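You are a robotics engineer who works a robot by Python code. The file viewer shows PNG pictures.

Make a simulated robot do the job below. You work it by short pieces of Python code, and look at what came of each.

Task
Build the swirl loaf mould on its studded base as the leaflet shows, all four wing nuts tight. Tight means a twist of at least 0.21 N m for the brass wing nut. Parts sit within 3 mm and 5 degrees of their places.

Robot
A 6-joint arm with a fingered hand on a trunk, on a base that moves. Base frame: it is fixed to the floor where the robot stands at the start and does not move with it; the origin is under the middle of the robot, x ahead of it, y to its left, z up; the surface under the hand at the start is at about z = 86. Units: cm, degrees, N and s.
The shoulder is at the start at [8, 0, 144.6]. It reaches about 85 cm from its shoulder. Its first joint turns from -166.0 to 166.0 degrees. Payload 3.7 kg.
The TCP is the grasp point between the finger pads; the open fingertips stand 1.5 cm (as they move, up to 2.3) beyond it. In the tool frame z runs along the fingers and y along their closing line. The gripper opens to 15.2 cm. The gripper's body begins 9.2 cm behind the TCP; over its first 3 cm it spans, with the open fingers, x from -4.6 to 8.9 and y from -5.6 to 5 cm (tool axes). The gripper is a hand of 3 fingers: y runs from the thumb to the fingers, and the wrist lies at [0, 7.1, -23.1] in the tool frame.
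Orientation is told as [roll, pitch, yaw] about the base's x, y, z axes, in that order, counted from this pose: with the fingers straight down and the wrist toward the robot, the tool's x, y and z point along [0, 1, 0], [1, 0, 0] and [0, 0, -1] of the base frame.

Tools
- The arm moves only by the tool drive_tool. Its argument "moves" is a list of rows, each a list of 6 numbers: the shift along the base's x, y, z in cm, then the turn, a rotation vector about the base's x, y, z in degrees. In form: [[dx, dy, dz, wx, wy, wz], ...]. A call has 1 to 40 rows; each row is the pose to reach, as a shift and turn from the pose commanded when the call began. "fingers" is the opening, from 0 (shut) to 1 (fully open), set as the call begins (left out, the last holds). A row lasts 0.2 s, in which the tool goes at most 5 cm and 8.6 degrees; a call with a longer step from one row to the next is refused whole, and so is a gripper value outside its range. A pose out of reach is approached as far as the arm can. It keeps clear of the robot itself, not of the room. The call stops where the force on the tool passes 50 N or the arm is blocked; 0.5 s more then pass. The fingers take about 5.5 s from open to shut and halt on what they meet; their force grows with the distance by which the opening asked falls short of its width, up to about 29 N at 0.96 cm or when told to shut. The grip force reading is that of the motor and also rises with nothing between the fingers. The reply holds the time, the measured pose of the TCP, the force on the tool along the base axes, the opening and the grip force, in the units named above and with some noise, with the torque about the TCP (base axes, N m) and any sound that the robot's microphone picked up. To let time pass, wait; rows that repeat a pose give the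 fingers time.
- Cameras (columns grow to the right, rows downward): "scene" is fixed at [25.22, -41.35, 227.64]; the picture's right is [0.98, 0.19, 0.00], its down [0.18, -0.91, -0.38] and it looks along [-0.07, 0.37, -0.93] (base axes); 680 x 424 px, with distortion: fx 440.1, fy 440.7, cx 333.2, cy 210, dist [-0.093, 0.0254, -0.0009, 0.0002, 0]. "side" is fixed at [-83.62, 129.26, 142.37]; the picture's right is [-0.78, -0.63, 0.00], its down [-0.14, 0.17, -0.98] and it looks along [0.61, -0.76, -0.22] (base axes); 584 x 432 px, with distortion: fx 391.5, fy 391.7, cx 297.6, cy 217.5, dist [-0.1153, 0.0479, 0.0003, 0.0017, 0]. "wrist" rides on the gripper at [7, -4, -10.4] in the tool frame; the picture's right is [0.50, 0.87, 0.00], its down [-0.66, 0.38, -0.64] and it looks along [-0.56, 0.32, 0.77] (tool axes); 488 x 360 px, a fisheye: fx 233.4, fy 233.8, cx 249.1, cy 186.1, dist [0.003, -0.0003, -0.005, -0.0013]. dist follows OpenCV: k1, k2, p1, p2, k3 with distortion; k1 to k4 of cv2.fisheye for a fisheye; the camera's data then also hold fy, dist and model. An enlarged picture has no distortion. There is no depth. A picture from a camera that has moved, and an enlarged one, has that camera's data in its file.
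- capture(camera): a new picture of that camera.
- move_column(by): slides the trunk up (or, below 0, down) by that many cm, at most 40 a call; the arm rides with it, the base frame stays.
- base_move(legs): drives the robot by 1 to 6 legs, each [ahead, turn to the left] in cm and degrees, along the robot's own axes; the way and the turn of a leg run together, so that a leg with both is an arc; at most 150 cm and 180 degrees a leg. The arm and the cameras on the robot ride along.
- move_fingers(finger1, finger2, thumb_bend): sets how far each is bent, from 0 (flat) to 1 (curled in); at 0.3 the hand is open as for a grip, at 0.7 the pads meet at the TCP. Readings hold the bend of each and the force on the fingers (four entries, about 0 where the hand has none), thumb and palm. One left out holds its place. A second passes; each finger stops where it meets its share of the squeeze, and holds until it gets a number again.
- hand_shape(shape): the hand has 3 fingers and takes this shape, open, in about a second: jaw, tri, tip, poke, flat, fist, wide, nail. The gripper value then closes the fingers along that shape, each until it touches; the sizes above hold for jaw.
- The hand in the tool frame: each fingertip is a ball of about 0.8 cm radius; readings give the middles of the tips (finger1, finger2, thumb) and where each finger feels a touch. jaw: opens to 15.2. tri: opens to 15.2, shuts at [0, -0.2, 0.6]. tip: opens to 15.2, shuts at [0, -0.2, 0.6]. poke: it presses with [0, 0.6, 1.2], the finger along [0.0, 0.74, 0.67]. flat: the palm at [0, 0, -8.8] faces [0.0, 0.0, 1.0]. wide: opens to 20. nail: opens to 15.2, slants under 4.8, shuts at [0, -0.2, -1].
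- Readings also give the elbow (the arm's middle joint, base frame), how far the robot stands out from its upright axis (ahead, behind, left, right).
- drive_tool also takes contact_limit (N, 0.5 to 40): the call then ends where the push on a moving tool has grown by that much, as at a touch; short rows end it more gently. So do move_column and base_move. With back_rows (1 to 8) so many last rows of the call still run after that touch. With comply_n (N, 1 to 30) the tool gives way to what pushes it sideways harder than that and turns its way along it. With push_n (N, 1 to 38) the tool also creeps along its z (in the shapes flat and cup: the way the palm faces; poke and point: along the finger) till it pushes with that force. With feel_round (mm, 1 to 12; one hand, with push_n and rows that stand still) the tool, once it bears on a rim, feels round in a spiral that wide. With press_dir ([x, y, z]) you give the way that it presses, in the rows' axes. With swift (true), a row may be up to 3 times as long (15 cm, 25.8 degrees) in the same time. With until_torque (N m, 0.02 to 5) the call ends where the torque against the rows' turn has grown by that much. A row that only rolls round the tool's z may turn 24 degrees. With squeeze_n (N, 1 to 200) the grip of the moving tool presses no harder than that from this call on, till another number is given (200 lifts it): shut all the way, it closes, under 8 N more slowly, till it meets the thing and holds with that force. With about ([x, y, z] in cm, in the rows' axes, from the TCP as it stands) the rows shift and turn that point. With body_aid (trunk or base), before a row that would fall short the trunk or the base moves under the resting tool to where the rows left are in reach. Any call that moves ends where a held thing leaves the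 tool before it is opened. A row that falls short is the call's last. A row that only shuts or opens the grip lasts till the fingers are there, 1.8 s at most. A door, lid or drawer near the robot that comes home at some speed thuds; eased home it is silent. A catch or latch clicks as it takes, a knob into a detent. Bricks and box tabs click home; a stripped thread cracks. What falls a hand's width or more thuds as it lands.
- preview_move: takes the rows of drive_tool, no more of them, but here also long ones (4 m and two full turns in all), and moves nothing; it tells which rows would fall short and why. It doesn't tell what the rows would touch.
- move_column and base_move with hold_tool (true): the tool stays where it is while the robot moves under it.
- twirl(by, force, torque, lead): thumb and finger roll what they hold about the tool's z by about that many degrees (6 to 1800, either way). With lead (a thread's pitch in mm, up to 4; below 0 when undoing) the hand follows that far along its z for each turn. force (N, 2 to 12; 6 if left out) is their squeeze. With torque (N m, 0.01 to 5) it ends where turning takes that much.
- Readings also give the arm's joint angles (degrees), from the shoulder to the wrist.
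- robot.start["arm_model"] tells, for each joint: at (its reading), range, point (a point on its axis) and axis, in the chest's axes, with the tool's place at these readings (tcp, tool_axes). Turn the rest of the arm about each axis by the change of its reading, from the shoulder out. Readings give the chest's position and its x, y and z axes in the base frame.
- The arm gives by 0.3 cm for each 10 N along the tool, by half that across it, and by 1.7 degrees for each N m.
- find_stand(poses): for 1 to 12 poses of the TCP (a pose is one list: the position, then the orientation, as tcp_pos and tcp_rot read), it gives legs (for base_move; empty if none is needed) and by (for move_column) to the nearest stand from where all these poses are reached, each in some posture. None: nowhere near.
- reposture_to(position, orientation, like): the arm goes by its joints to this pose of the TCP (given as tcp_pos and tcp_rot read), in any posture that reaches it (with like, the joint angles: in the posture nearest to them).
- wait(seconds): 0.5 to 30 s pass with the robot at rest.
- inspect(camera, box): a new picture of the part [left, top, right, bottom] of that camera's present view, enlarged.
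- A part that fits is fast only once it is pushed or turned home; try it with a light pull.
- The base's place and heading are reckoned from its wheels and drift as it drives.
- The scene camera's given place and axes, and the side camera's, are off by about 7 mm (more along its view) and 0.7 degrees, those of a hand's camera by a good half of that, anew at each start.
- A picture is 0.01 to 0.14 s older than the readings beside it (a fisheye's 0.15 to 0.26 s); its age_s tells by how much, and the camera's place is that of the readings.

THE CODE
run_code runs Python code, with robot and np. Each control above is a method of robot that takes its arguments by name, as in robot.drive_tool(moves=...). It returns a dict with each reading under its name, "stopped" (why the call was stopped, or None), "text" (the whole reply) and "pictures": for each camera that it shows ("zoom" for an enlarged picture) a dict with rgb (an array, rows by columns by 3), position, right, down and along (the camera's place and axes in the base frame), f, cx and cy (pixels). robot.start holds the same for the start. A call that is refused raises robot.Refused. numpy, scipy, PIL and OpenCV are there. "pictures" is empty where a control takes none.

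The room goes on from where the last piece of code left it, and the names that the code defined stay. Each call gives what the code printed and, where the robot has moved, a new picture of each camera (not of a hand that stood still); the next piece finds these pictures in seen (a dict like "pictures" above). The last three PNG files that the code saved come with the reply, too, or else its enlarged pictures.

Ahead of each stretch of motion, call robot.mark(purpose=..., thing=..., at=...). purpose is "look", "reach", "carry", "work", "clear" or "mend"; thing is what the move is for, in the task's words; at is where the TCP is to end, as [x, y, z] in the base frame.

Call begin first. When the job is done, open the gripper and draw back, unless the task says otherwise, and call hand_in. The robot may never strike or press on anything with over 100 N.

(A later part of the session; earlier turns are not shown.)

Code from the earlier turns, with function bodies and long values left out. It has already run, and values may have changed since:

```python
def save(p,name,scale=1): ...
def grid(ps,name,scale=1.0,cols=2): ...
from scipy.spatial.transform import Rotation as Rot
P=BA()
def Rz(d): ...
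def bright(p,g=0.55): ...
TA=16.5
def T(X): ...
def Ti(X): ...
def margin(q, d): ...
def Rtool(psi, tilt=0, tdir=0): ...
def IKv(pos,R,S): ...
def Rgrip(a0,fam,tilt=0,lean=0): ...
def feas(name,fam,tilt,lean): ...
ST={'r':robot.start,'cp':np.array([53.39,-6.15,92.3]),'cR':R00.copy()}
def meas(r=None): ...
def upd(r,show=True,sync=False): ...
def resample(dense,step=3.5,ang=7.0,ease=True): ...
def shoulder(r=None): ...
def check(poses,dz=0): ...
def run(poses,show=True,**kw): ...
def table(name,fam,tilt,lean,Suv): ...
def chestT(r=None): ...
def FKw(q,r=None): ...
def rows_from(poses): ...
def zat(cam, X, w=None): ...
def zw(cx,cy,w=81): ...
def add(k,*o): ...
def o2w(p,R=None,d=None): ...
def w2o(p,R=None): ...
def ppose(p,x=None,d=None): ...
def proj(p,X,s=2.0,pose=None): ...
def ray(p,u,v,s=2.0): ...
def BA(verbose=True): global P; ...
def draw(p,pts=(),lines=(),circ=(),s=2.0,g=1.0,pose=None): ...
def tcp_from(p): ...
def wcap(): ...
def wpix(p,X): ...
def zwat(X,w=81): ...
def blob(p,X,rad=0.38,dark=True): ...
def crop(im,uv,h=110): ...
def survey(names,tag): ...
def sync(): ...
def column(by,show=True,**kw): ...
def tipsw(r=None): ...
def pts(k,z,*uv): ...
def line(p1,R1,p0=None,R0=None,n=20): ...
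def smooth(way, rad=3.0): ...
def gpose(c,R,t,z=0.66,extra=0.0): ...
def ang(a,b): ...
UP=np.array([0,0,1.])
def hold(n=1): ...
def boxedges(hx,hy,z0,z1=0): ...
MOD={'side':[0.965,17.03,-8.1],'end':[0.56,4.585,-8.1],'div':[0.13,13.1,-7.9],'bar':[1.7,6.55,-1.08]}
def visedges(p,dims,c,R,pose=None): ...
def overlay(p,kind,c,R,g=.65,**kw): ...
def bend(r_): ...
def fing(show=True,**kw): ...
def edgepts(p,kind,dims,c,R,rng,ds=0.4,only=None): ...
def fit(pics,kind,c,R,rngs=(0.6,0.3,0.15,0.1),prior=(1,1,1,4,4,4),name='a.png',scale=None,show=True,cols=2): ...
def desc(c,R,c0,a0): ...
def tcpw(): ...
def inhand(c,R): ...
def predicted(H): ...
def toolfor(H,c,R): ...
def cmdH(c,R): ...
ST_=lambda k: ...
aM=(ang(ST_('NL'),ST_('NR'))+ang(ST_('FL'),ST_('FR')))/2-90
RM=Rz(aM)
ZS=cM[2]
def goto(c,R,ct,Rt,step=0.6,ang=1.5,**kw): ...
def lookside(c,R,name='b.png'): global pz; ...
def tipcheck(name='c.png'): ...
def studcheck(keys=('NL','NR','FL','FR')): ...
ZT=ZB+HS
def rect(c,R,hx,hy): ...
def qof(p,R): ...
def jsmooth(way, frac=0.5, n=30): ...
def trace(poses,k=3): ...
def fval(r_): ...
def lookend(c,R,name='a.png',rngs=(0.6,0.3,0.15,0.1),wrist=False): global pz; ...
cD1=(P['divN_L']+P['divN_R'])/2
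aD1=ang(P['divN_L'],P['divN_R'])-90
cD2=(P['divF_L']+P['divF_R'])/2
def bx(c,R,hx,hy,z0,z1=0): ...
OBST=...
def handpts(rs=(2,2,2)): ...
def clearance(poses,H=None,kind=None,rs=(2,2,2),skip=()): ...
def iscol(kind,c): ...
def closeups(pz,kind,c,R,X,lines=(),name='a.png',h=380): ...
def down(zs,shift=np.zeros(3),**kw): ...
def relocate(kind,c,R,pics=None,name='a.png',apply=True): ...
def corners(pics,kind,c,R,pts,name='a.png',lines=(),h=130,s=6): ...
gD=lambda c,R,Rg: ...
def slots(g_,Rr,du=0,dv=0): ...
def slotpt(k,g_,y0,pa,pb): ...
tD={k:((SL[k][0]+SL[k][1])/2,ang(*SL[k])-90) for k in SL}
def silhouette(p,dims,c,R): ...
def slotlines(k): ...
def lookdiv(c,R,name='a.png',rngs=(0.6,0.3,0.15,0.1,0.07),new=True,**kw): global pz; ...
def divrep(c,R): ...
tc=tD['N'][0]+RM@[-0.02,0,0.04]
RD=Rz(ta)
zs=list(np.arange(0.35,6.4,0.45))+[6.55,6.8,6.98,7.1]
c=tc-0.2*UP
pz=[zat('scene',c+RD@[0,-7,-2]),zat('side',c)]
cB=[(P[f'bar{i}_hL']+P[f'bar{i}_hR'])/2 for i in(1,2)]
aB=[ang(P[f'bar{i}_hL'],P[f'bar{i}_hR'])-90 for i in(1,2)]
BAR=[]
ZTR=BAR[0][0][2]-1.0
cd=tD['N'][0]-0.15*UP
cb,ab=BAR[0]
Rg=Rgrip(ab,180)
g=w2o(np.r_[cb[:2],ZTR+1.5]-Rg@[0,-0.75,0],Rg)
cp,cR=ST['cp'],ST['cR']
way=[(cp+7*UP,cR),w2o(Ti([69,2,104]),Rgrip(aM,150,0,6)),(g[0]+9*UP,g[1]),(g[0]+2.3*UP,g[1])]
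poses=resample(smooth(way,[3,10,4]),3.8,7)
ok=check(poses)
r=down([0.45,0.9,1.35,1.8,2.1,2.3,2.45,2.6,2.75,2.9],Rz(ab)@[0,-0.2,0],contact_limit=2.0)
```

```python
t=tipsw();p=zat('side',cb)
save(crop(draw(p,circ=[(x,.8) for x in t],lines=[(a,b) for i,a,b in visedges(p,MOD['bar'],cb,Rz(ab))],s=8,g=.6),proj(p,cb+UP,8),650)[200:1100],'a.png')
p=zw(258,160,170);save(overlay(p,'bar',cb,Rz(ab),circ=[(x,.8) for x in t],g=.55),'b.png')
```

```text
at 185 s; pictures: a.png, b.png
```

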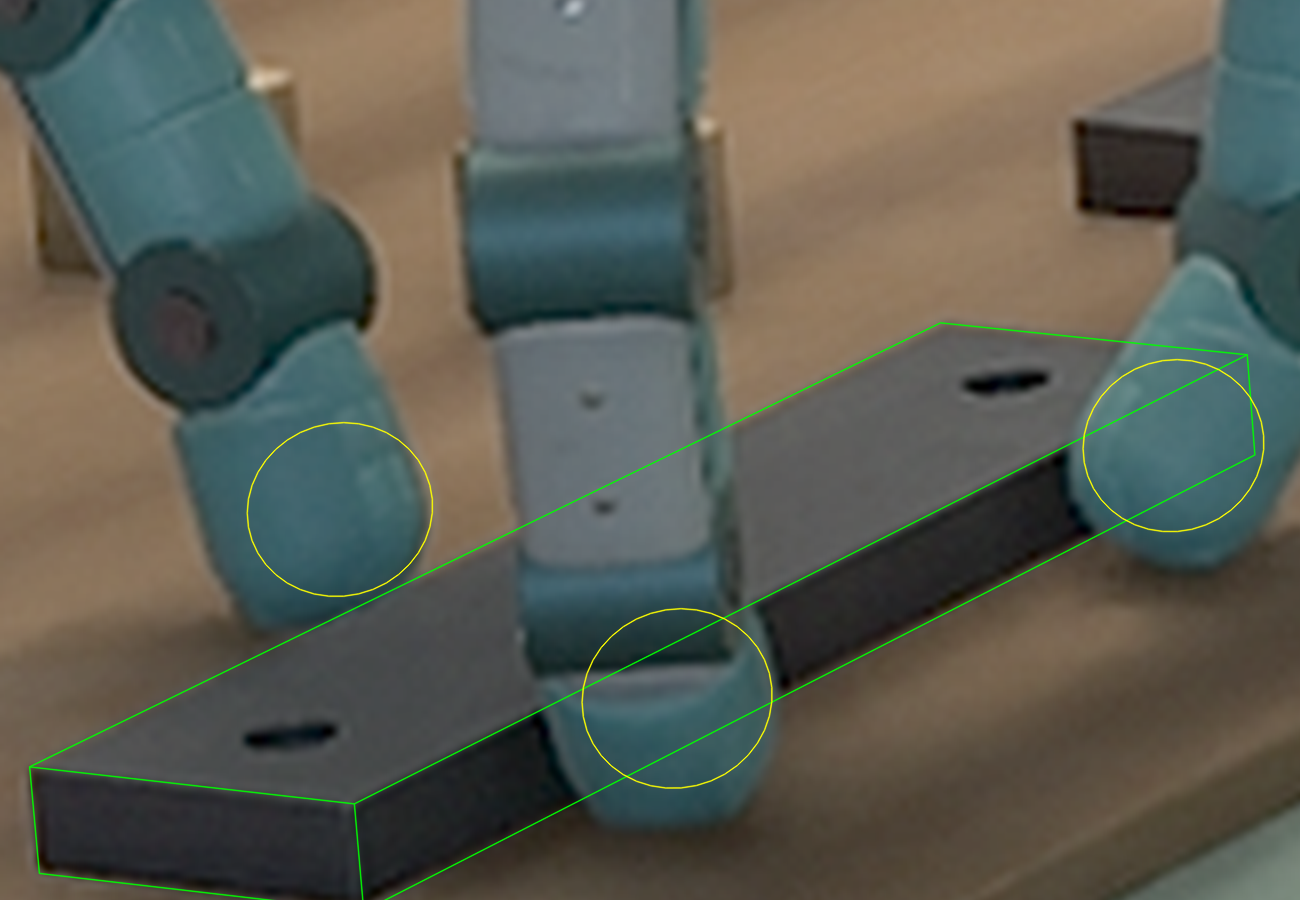

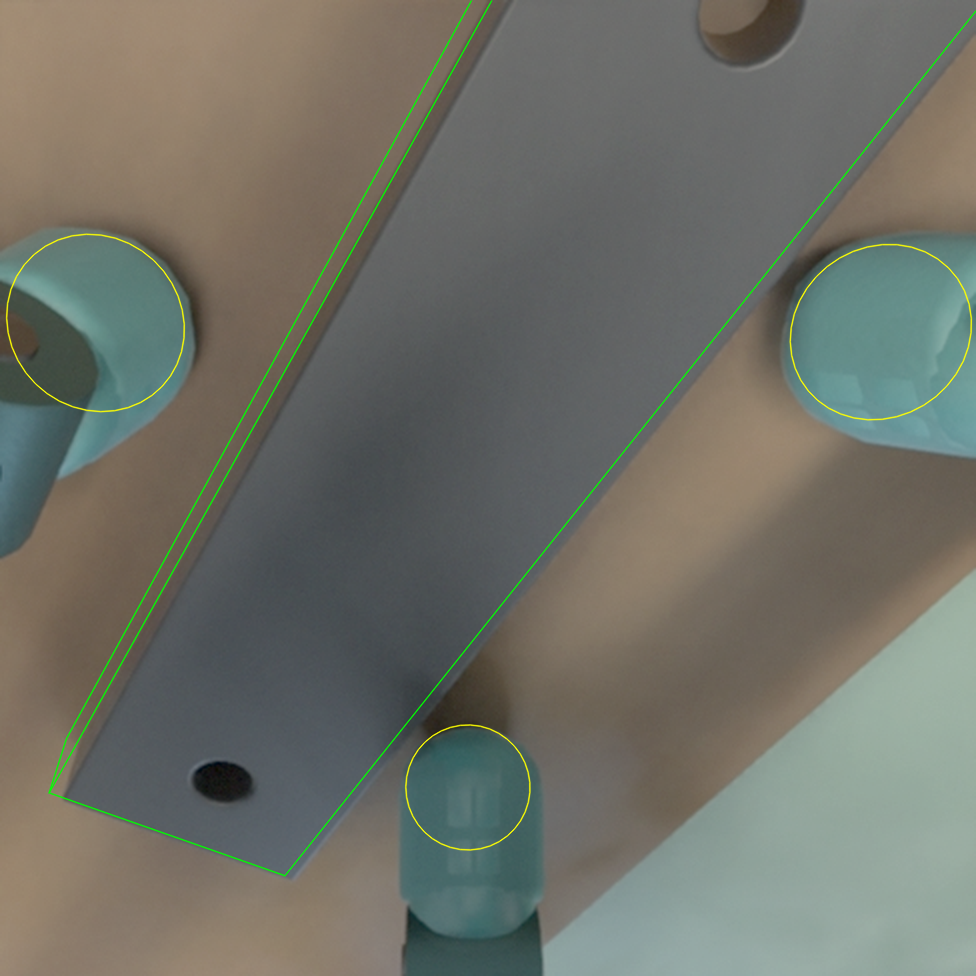

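```python
r=fing(finger1=bend(3.0),finger2=bend(3.0),thumb_bend=0.7)
def lookbar(c,R,name='a.png',rngs=(0.6,0.3,0.15,0.1),**kw):
    global pz
    pz=[zat('scene',c),zat('side',c)]
    return fit(pz,'bar',c,R,name=name,rngs=rngs,**kw)
c,R=lookbar(cb,Rz(ab),name=None);print(desc(c,R,cb,ab))
RB=Rz(aM-90);tBL=(ST_('NL')+ST_('FL'))/2;tBR=(ST_('NR')+ST_('FR'))/2
if min(r['finger forces'][0],r['finger forces'][1])>2:
    H=cmdH(c,R)
    robot.mark(purpose='carry',thing='first clamp bar',at=toolfor(H,np.r_[tBL[:2],ZT+1],RB)[0].tolist())
    r=run([(ST['cp']+z*UP,ST['cR']) for z in (0.3,0.8,1.6,2.5,3.2,3.5)])
    c,R=lookbar(c+3.4*UP,R);print(desc(c,R,cb,ab))
```

```text
clock: 186.5; tcp_pos: [64.72, 43.79, 88.87]; tcp_rot: [-0.2, 0.5, -157.8]; force: [3.0, 0.6, 7.1]; mean force: [1.16, 0.21, 3.52]; wrist_torque: [0.08, -0.3, 0.02]; gripper_width: 3.99; finger_force: 5.4; bend: [0.58, 0.58, 0.64]; finger forces: [1.0, 0.7, 0.0, 0.0, 8.6, 0.0]; fingertips: [[2.74, 1.58, 0.53], [-2.73, 1.61, 0.58], [-0.09, -3.13, 1.25]]; touch: [[2.73, 0.93, 1.04], [-2.68, 0.93, 1.01], [0.14, -3.19, 1.69]]; joint angles: [-11.5, 24.2, 0.0, 60.1, -19.5, -47.6, -148.9]
['scene:35/42 med0.032', 'side:73/79 med0.014']
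[0.2  0.34 0.05 0.82 0.58 1.2 ]
at 186 s; pictures: scene, wrist, side, 457_zoom.png, 458_zoom.png
```

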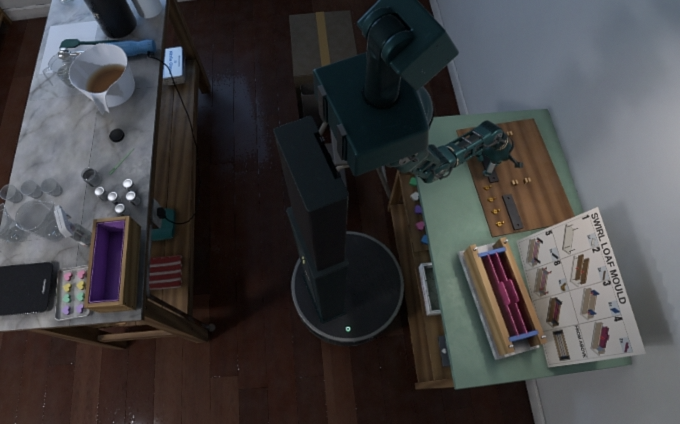

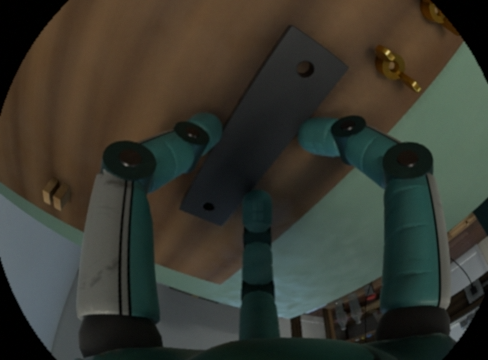

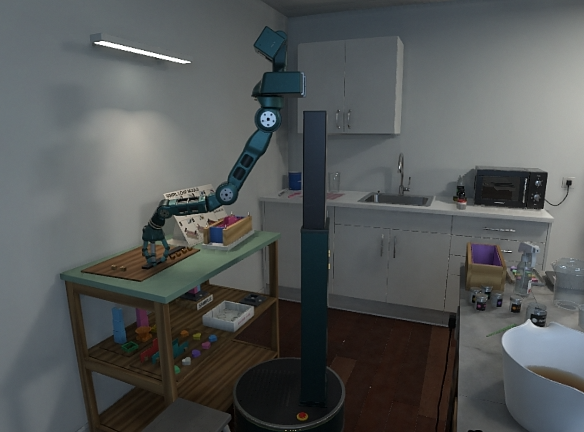

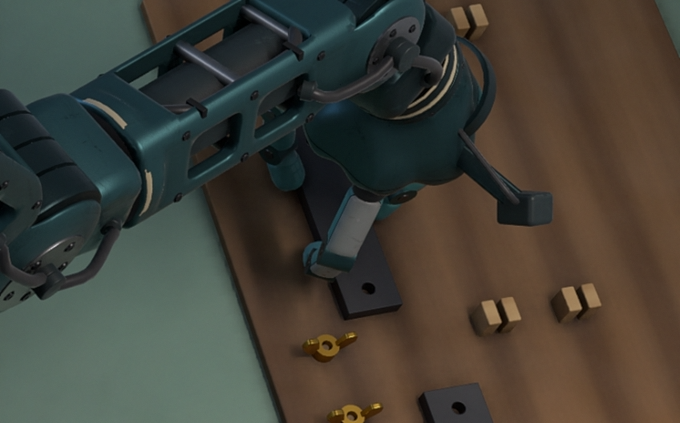

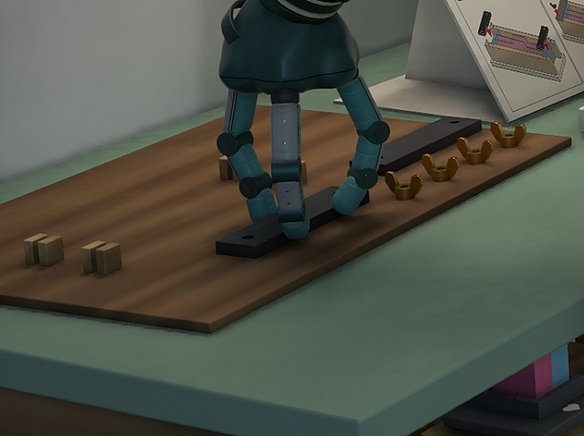

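```python
robot.mark(purpose='mend',thing='first clamp bar',at=ST['cp'].tolist())
r=run([(ST['cp']+0.11*UP+Rz(ab)@[0.15,0,0],ST['cR'])]*3,fingers=fval(3.5))
pw=zw(262,135,200)
def barwrist(c,R,name='a.png',prior=(1,1,1,4,4,4),rngs=(0.5,0.3,0.15,0.08)):
    pw=zw(262,135,200);c,R=fit([pw],'bar',c,R,name=name,prior=prior,rngs=rngs,scale=.8)
    p,Rt=o2w(*tcp_from(pw));Hh=(Rt.T@(c-p),Rt.T@R);print('bar in tool',Hh[0],np.round(Hh[1],3).T.tolist());return Hh
Hh=barwrist(cb,Rz(ab),prior=(1,1,1,.5,.5,4))
```

```text
clock: 187.6; tcp_pos: [64.42, 43.78, 88.54]; tcp_rot: [-0.1, -0.3, -157.9]; force: [-0.6, -0.8, 0.1]; mean force: [-0.42, -0.39, 3.78]; wrist_torque: [-0.03, 0.01, -0.01]; gripper_width: 6.65; finger_force: 0.0; bend: [0.52, 0.52, 0.53]; finger forces: [0.0, 0.0, 0.0, 0.0, 0.1, 0.0]; fingertips: [[3.8, 2.02, 0.56], [-3.76, 2.18, 0.61], [-0.06, -4.18, 0.53]]; joint angles: [-11.4, 24.3, 0.0, 59.6, -19.1, -47.9, -149.2]; joints allow a turn about the tool's z of: [60.0, -10.0]
err to goal [-0.11  0.1   0.01] [-0.15 -0.17 -0.1 ]
['wrist:104/105 med0.004']
bar in tool [ 0.06 -0.59  1.39] [[-0.004, -0.988, 0.152], [-1.0, 0.006, 0.014], [-0.015, -0.151, -0.988]]
at 188 s; pictures: scene, wrist, side, a.png
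```

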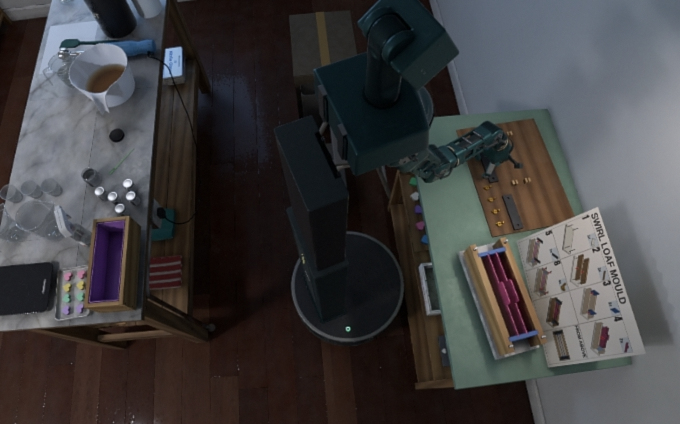

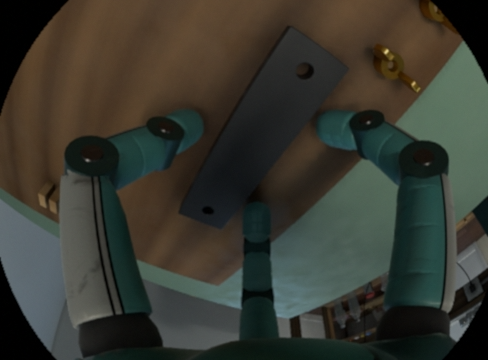

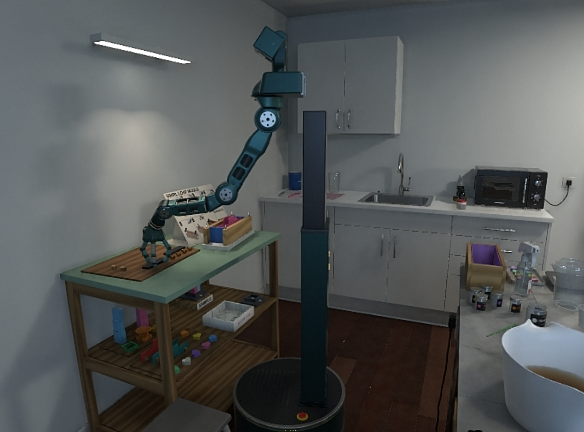

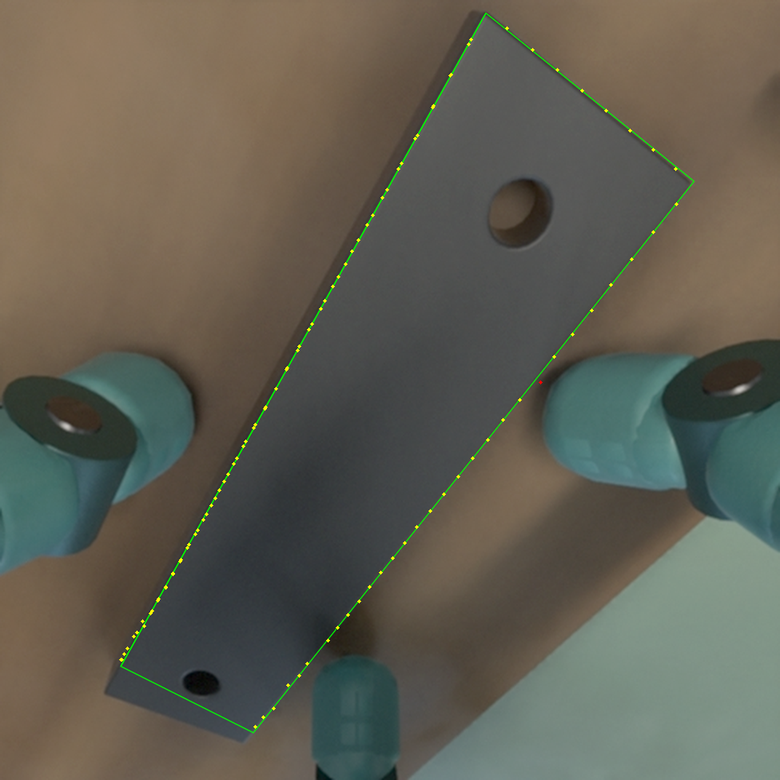

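```python
import inspect as _i
p1=zat('scene',cb);p2=zat('side',cb);p3=wcap()
grid([overlay(p1,'bar',cb,Rz(ab)),overlay(p2,'bar',cb,Rz(ab))],'a.png',0.6,2)
save(p3,'b.png')
print(cb,ab,BAR)
```

```text
[65.34 44.44 87.73] 22.548489046159908 [(array([65.34, 44.44, 87.73]), np.float64(22.548489046159908)), (array([75.07, 27.96, 87.73]), np.float64(21.508389998519384))]
at 188 s; pictures: a.png, b.png
```

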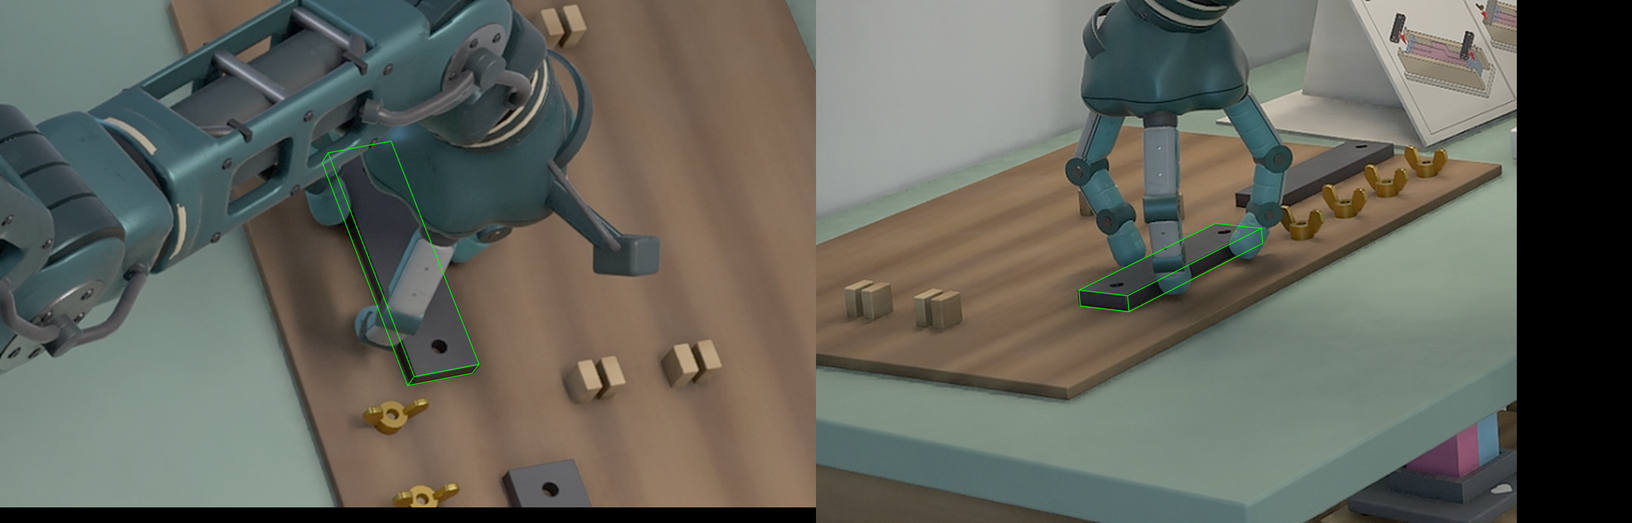

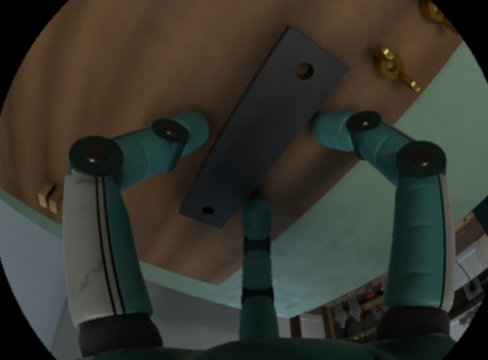

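```python
robot.mark(purpose='reach',thing='first clamp bar',at=[float(x) for x in ST['cp']])
r=run(hold(2),fingers=fval(2.75),squeeze_n=14)
p1=zat('scene',cb);p2=zat('side',cb);p3=wcap()
grid([overlay(p1,'bar',cb,Rz(ab)),overlay(p2,'bar',cb,Rz(ab))],'a.png',0.6,2)
```

```text
clock: 189.4; tcp_pos: [64.52, 43.71, 88.58]; tcp_rot: [-0.2, -0.4, -157.8]; force: [-1.0, -0.3, 4.3]; mean force: [-0.38, -0.23, 1.11]; wrist_torque: [-0.03, 0.09, 0.0]; gripper_width: 4.36; finger_force: 13.6; bend: [0.63, 0.64, 0.57]; finger forces: [9.7, 10.0, 0.0, 0.0, 16.9, 0.1]; fingertips: [[1.94, 1.11, 0.36], [-1.92, 1.03, 0.35], [-0.03, -3.3, 0.66]]; touch: [[1.96, 0.58, 1.07], [-1.94, 0.59, 1.09], [0.03, -2.85, 0.74]]; joint angles: [-11.4, 24.4, 0.0, 59.6, -18.9, -48.2, -149.4]; joints allow a turn about the tool's z of: [60.0, -10.0]
err to goal [-0.01  0.03  0.05] [-0.09 -0.04  0.  ]
at 189 s; pictures: scene, wrist, side, a.png
```

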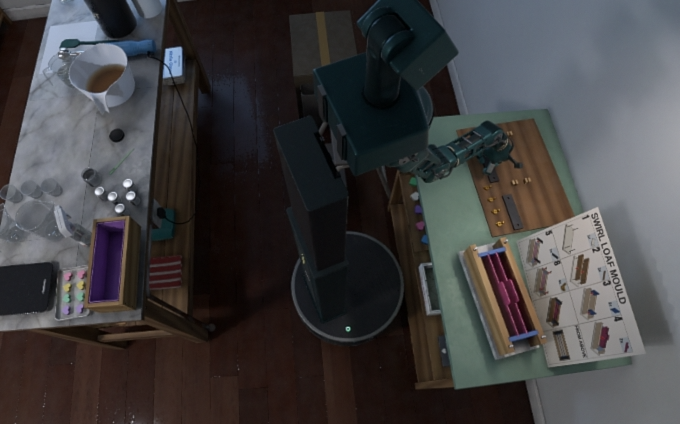

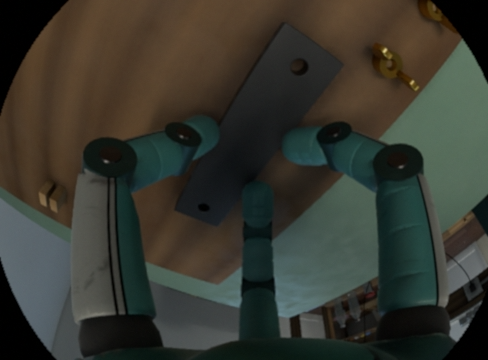

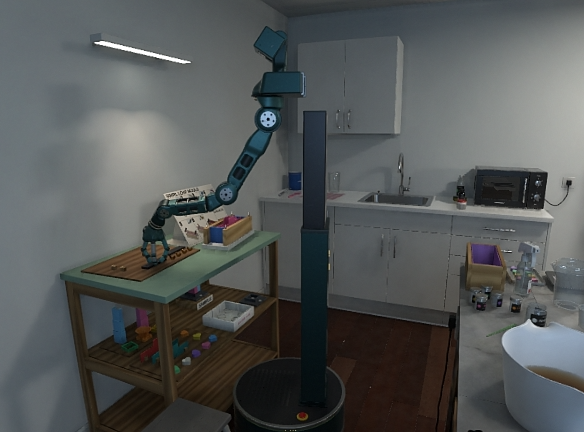

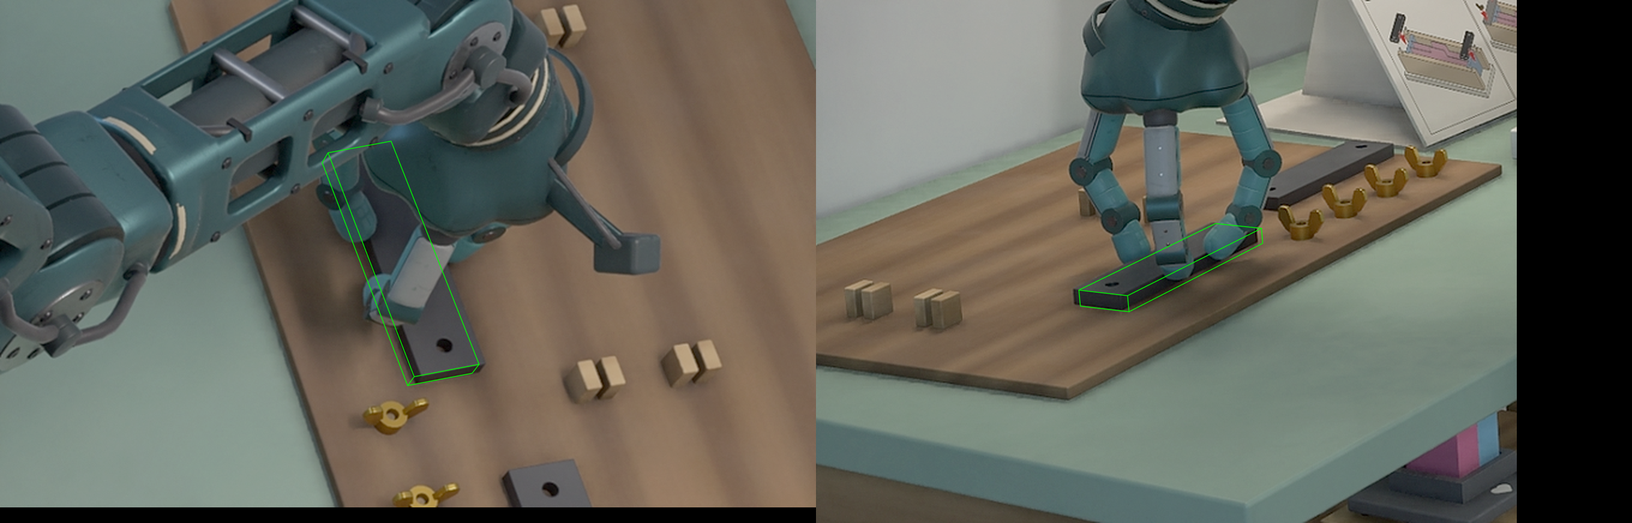

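```python
robot.mark(purpose='carry',thing='first clamp bar',at=[float(x) for x in w2o(tBL,np.eye(3))[0]])
r=down([-0.4,-1.1,-2.1,-3.1,-3.6])
c1,R1=lookbar(cb+Rz(ab)@[0.4,0,0]+3.6*UP,Rz(ab))
print(desc(c1,R1,cb,ab)); H=inhand(c1,R1);print(H[0],np.degrees(Rot.from_matrix(H[1]).as_rotvec()))
```

```text
n=5 dmax=55.8 j6min=-56.2 j7 -152.8..-149.8 j4 60..69 elbow zmin=118
clock: 190.9; tcp_pos: [64.47, 43.74, 92.09]; tcp_rot: [-0.2, -0.4, -157.8]; force: [-1.2, 0.1, -0.2]; wrist_torque: [0.03, 0.0, 0.01]; gripper_width: 4.24; finger_force: 10.1; bend: [0.64, 0.64, 0.57]; finger forces: [5.4, 7.0, 0.0, 0.0, 12.0, 0.1]; fingertips: [[1.92, 1.09, 0.44], [-1.92, 1.03, 0.35], [0.04, -3.21, 0.69]]; touch: [[1.93, 0.64, 1.17], [-1.9, 0.58, 1.14], [0.04, -2.73, 0.81]]; joint angles: [-11.4, 23.2, 0.0, 69.3, -16.9, -56.2, -152.6]; joints allow a turn about the tool's z of: [80.0, -10.0]
err to goal [-0.06  0.06 -0.04] [-0.09 -0.04  0.  ]
['scene:50/54 med0.019', 'side:76/86 med0.019']
[ 0.39  0.37  3.53  0.31 -1.17 -0.04]
[-0.3  -1.01  0.91] [-126.35  126.42    1.46]
at 191 s; pictures: scene, wrist, side, a.png
```

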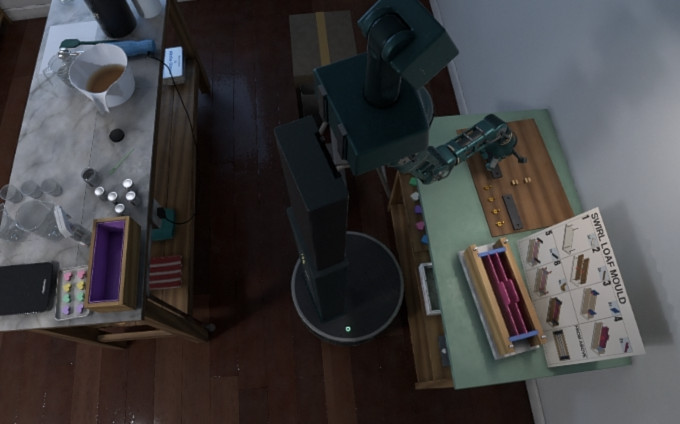

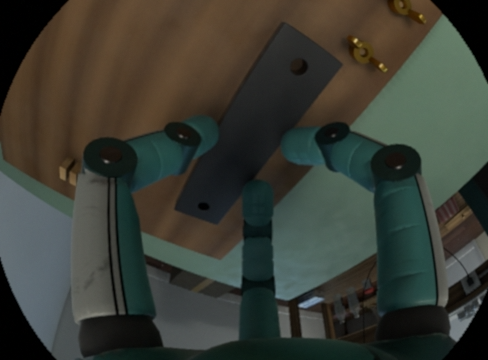

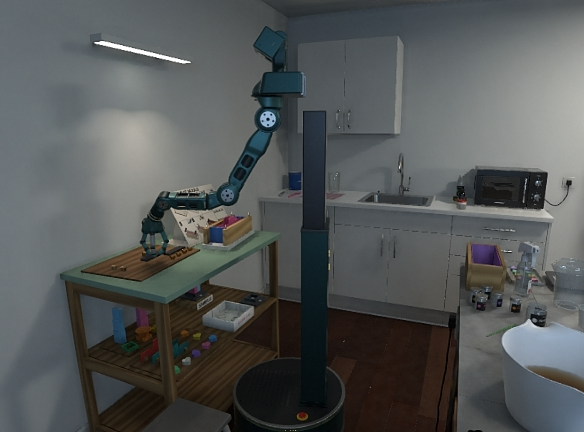

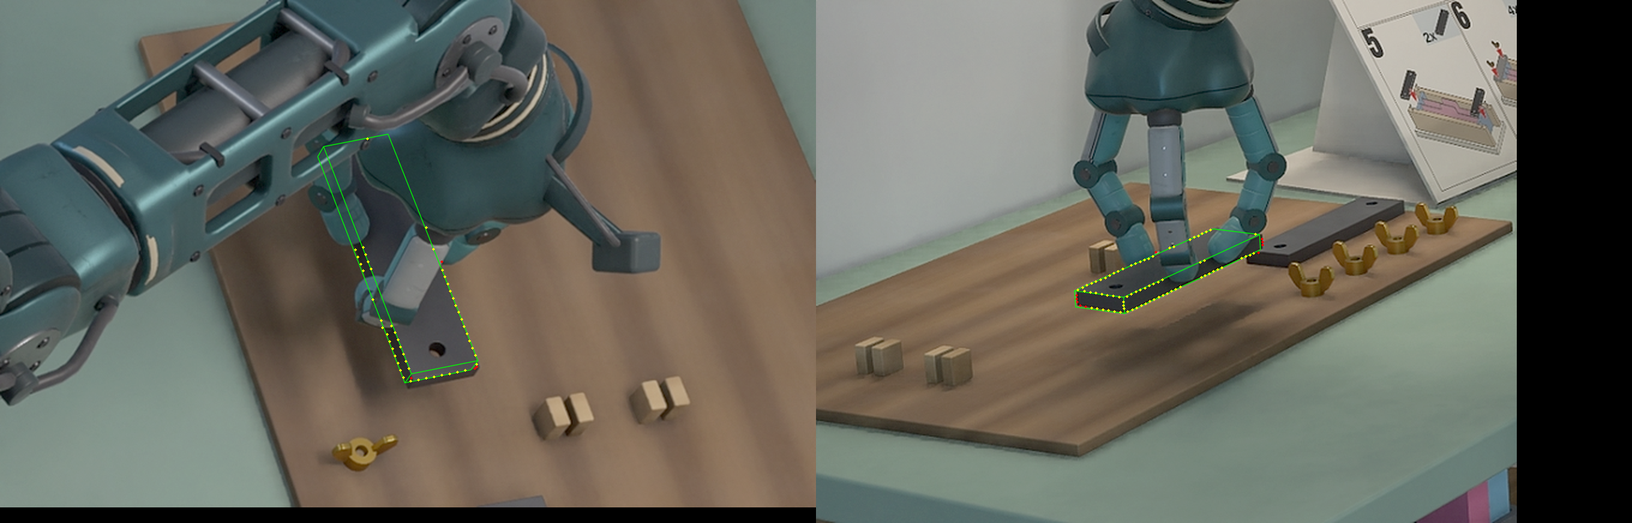

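```python
def ring(c,R,r,n=24):
    q=[c+R@np.array([r*np.cos(t),r*np.sin(t),0]) for t in np.linspace(0,2*np.pi,n+1)]
    return list(zip(q[:-1],q[1:]))
def barov(p,c,R,s=2.0,g=.6,extra=()):
    L=[(a,b) for i,a,b in visedges(p,MOD['bar'],c,R)]
    for sg in(-1,1): L+=ring(c+R@[0,sg*5.19,0],R,0.385)
    return draw(p,lines=L+list(extra),s=s,g=g)
c1,R1=lookbar(cb+Rz(ab)@[0.39,-0.05,0]+3.55*UP,Rz(ab),rngs=(0.2,0.15,0.1))
print(desc(c1,R1,cb,ab)); H=inhand(c1,R1);print(H[0],np.degrees(Rot.from_matrix(H[1]).as_rotvec()))
w1=zwat(c1+R1@[0,-5.19,0],110);w2=zwat(c1+R1@[0,5.19,0],110)
grid([barov(p,c1,R1) for p in pz+[w1,w2]],'a.png',0.55,2)
print(tBL,tBR,aM,ZT)
```

```text
['scene:44/50 med0.019', 'side:83/87 med0.019']
[ 0.45  0.06  3.49 -0.12 -1.33 -0.85]
[ 0.02 -1.08  0.95] [-127.37  125.65    2.11]
[64.84 10.06 98.58] [ 77.49 -17.72  98.58] 24.482501346114574 96.42779929821478
at 191 s; pictures: a.png
```

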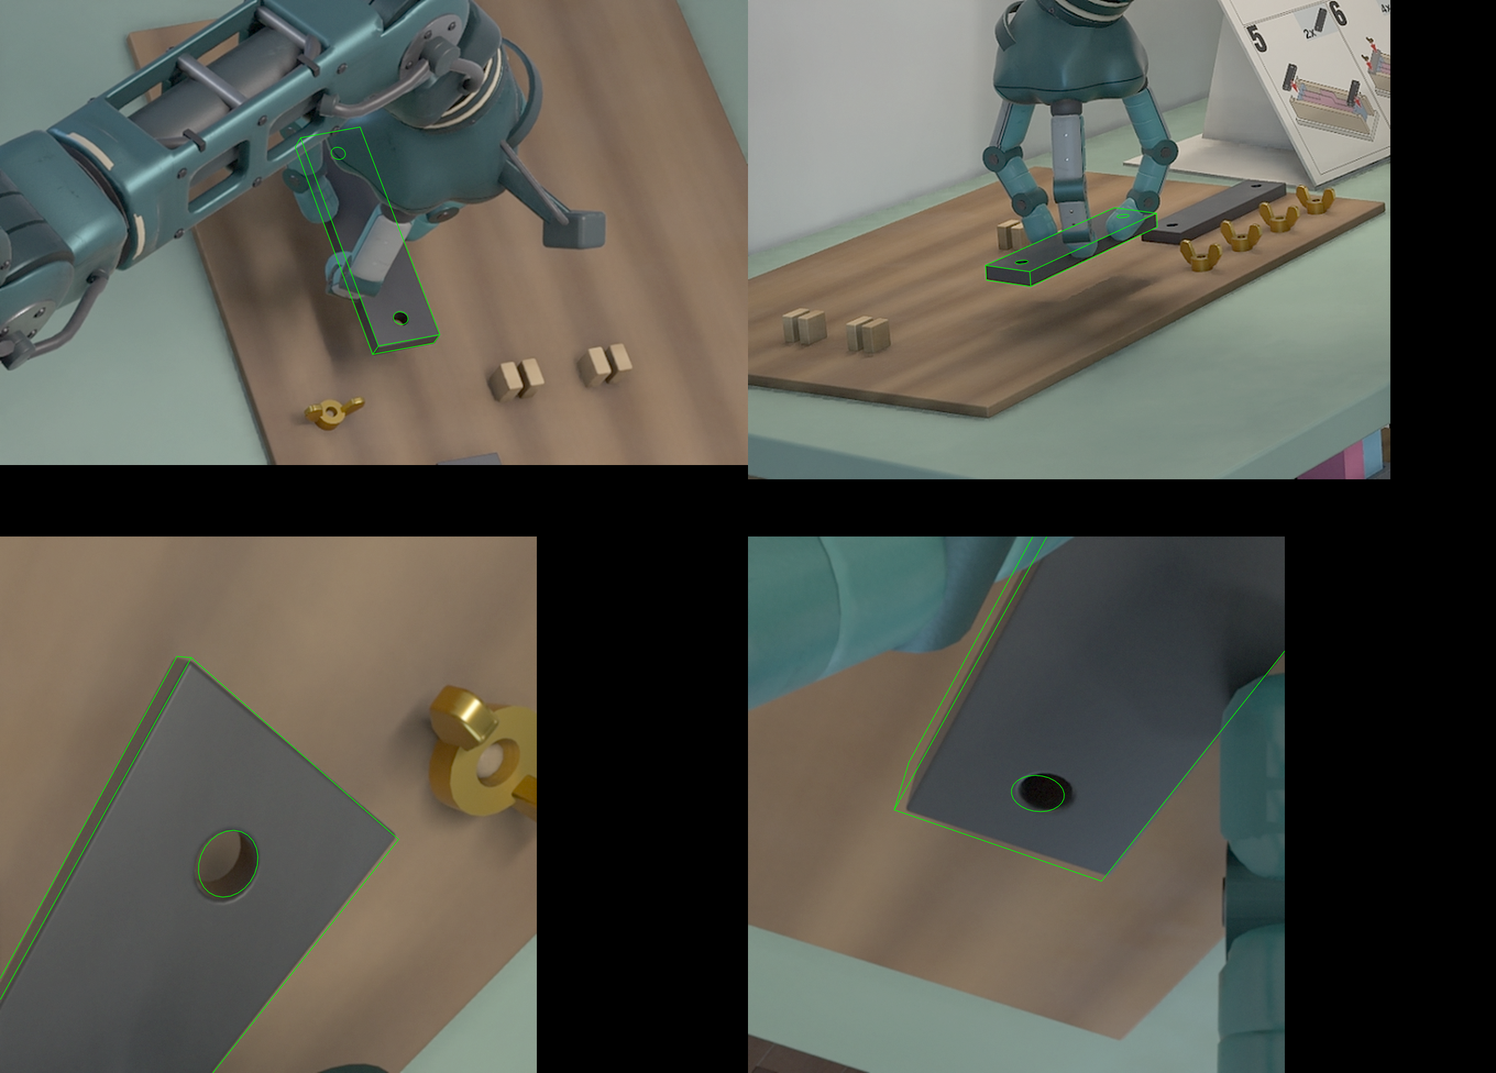

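```python
RB=Rz(aM-90)
Hc=cmdH(c1,R1)
ch=np.r_[tBL[:2],ZS+1+0.8]
g=toolfor(Hc,ch,RB)
m1=toolfor(Hc,c1*0.75+ch*0.25+UP*4.5,Rz(ab-20))
m2=toolfor(Hc,c1*0.2+ch*0.8+UP*4.0,Rz(aM-90+15))
poses=resample(smooth([m1,m2,g],rad=8),2.5,6)
print(check(poses));clearance(poses,Hc,'bar',rs=(2.2,2.2,3.2),skip=('bar1',))
print(np.array([p for p,R in poses]))
```

```text
n=18 dmax=53.0 j6min=-104.4 j7 -152.0..-120.3 j4 73..112 elbow zmin=115
True
clearance {'table': (4.05, 0), 'nut1': (1.96, 0), 'nut2': (4.95, 1), 'sN': (2.93, 17), 'NL': (1.37, 16), 'FL': (1.22, 16), 'sF': (2.95, 17), 'endL': (2.95, 17), 'pF': (3.15, 17), 'pN': (3.15, 17)}
[[ 64.5   42.93  92.74]
 [ 64.44  41.53  93.89]
 [ 64.36  39.67  95.43]
 [ 64.28  37.72  96.85]
 [ 64.22  35.62  98.04]
 [ 64.17  33.49  99.01]
 [ 64.13  31.41  99.78]
 [ 64.09  29.39 100.42]
 [ 64.06  27.4  100.95]
 [ 64.03  25.42 101.45]
 [ 64.01  23.43 101.92]
 [ 63.98  21.41 102.33]
 [ 63.96  19.34 102.64]
 [ 63.94  17.2  102.79]
 [ 63.93  14.93 102.64]
 [ 63.93  12.6  101.99]
 [ 63.93  11.22 101.55]
 [ 63.93  10.53 101.33]]
at 191 s; pictures: none, as the robot has not moved
```

```python
robot.mark(purpose='carry',thing='first clamp bar',at=[float(x) for x in g[0]-2.95*UP])
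r=run(poses)
c2,R2=predicted(H)
c2,R2=lookbar(c2,R2,rngs=(0.3,0.2,0.1))
print(desc(c2,R2,ch,aM-90)); H2=inhand(c2,R2);print(H2[0],np.degrees(Rot.from_matrix(H2[1]).as_rotvec()))
w1=zwat(c2+R2@[0,-5.19,0],110);w2=zwat(c2+R2@[0,5.19,0],110)
ex=[]
for k in('NL','FL'): ex+=ring(ST_(k),np.eye(3),0.3)+[(ST_(k),ST_(k)-2*UP)]
grid([barov(p,c2,R2,extra=ex) for p in pz+[w1,w2]],'b.png',0.55,2)
```

```text
clock: 195.0; tcp_pos: [63.98, 10.56, 101.31]; tcp_rot: [-0.2, -1.3, 115.1]; force: [-0.8, 0.0, -0.8]; wrist_torque: [-0.01, 0.01, -0.02]; gripper_width: 4.29; finger_force: 11.4; bend: [0.63, 0.64, 0.58]; finger forces: [6.8, 7.9, 0.1, 0.0, 14.4, 0.0]; fingertips: [[1.95, 1.15, 0.49], [-1.92, 1.03, 0.35], [-0.01, -3.29, 0.7]]; touch: [[2.04, 0.62, 1.24], [-1.97, 0.66, 1.33], [0.01, -2.88, 0.78]]; joint angles: [23.8, 10.2, 0.0, 109.4, -38.1, -103.8, -120.4]; joints allow a turn about the tool's z of: [20.0, -50.0]
err to goal [ 0.05  0.03 -0.02] [-0.49  0.02  0.12]
['scene:53/67 med0.031', 'side:92/99 med0.016']
[-0.24 -0.19 -0.03  0.92 -2.69  0.22]
[ 0.13 -0.86  0.94] [-125.54  124.03    3.62]
at 195 s; pictures: scene, wrist, side, a.png, b.png
```

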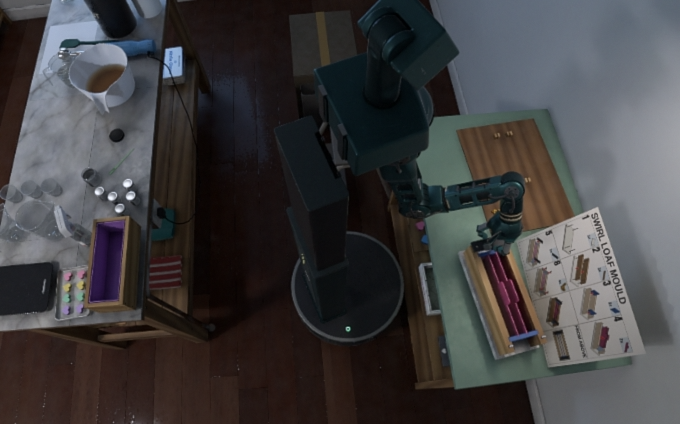

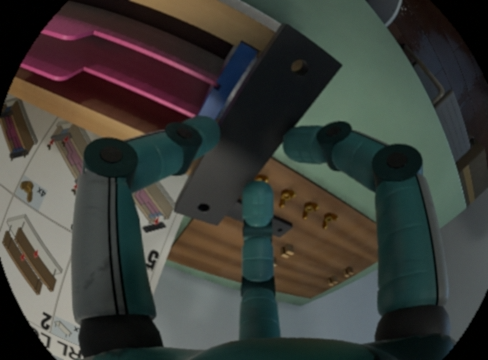

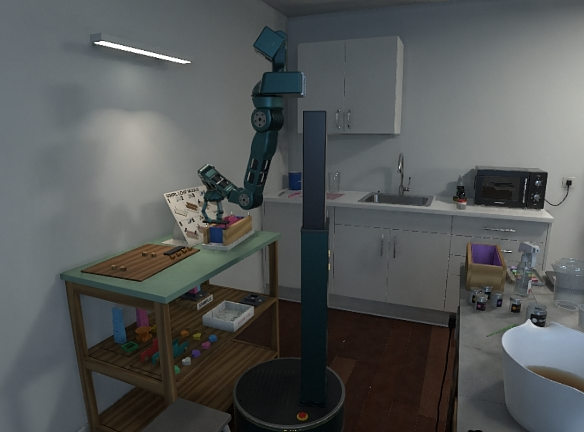

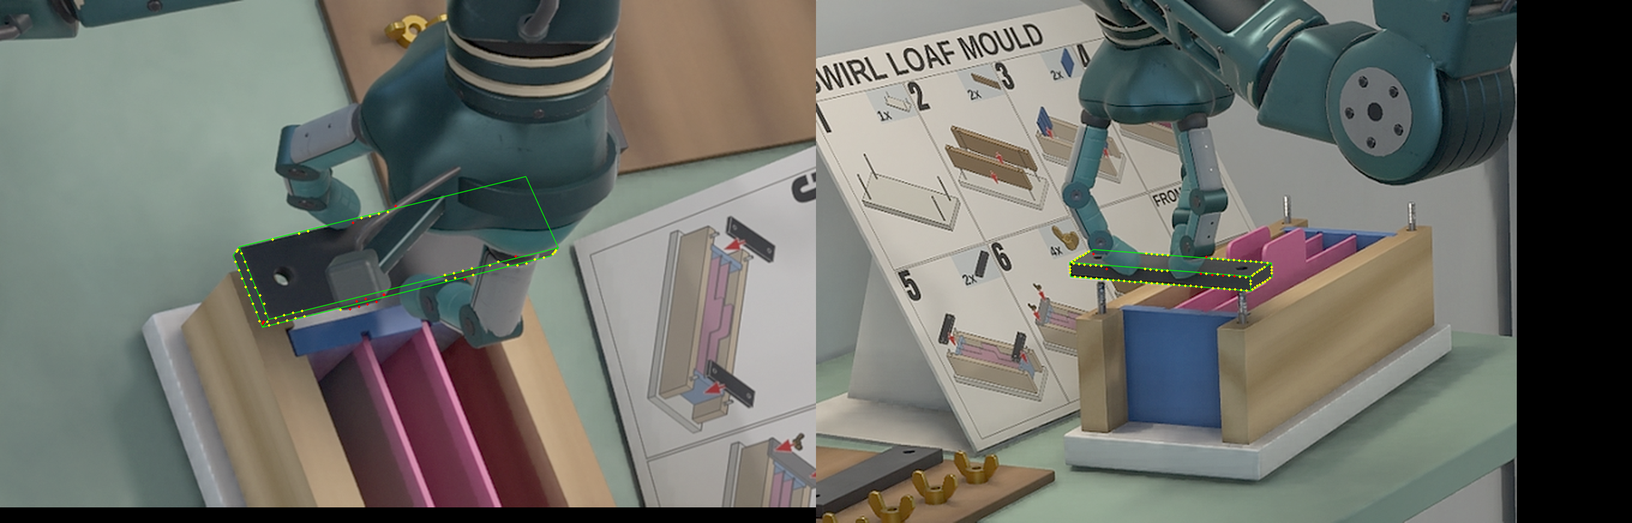

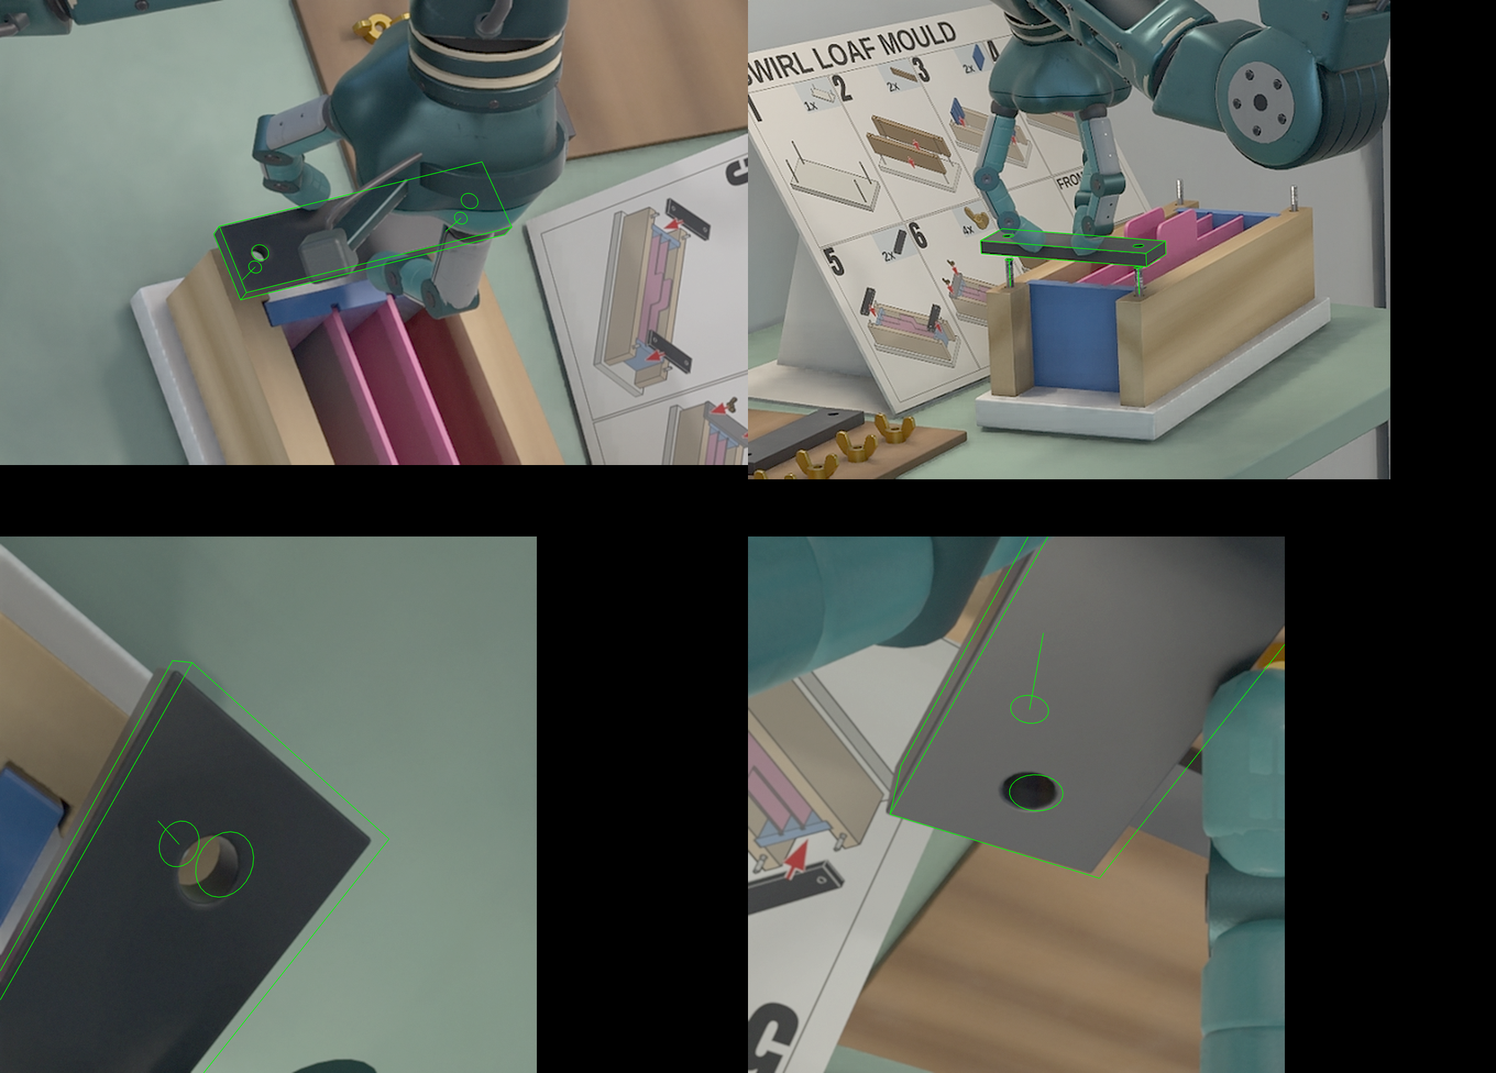

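```python
for k in range(2):
    c2,R2=lookbar(c2,R2,rngs=(0.15,0.1,0.08))
    print(desc(c2,R2,ch,aM-90))
def cz(p,X,hw,lines,s=6,g=.55):
    im=draw(p,lines=lines,s=s,g=g);u,v=proj(p,X,s);u=int(u);v=int(v);h=int(hw*s)
    im=np.pad(im,((h,h),(h,h),(0,0)));return im[v:v+2*h,u:u+2*h]
def barlines(p,c,R):
    L=[(a,b) for i,a,b in visedges(p,MOD['bar'],c,R)]
    for sg in(-1,1): L+=ring(c+R@[0,sg*5.19,0],R,0.385)
    return L
grid([cz(p,c2+R2@[0,sg*5.19,-0.7],40,barlines(p,c2,R2)+ex) for p in pz for sg in(-1,1)],'a.png',1,2)
```

```text
['scene:51/72 med0.037', 'side:93/98 med0.017']
[-0.23 -0.19 -0.03  0.94 -2.73  0.31]
['scene:49/66 med0.041', 'side:93/98 med0.017']
[-0.24 -0.19 -0.03  0.91 -2.74  0.14]
at 195 s; pictures: a.png
```

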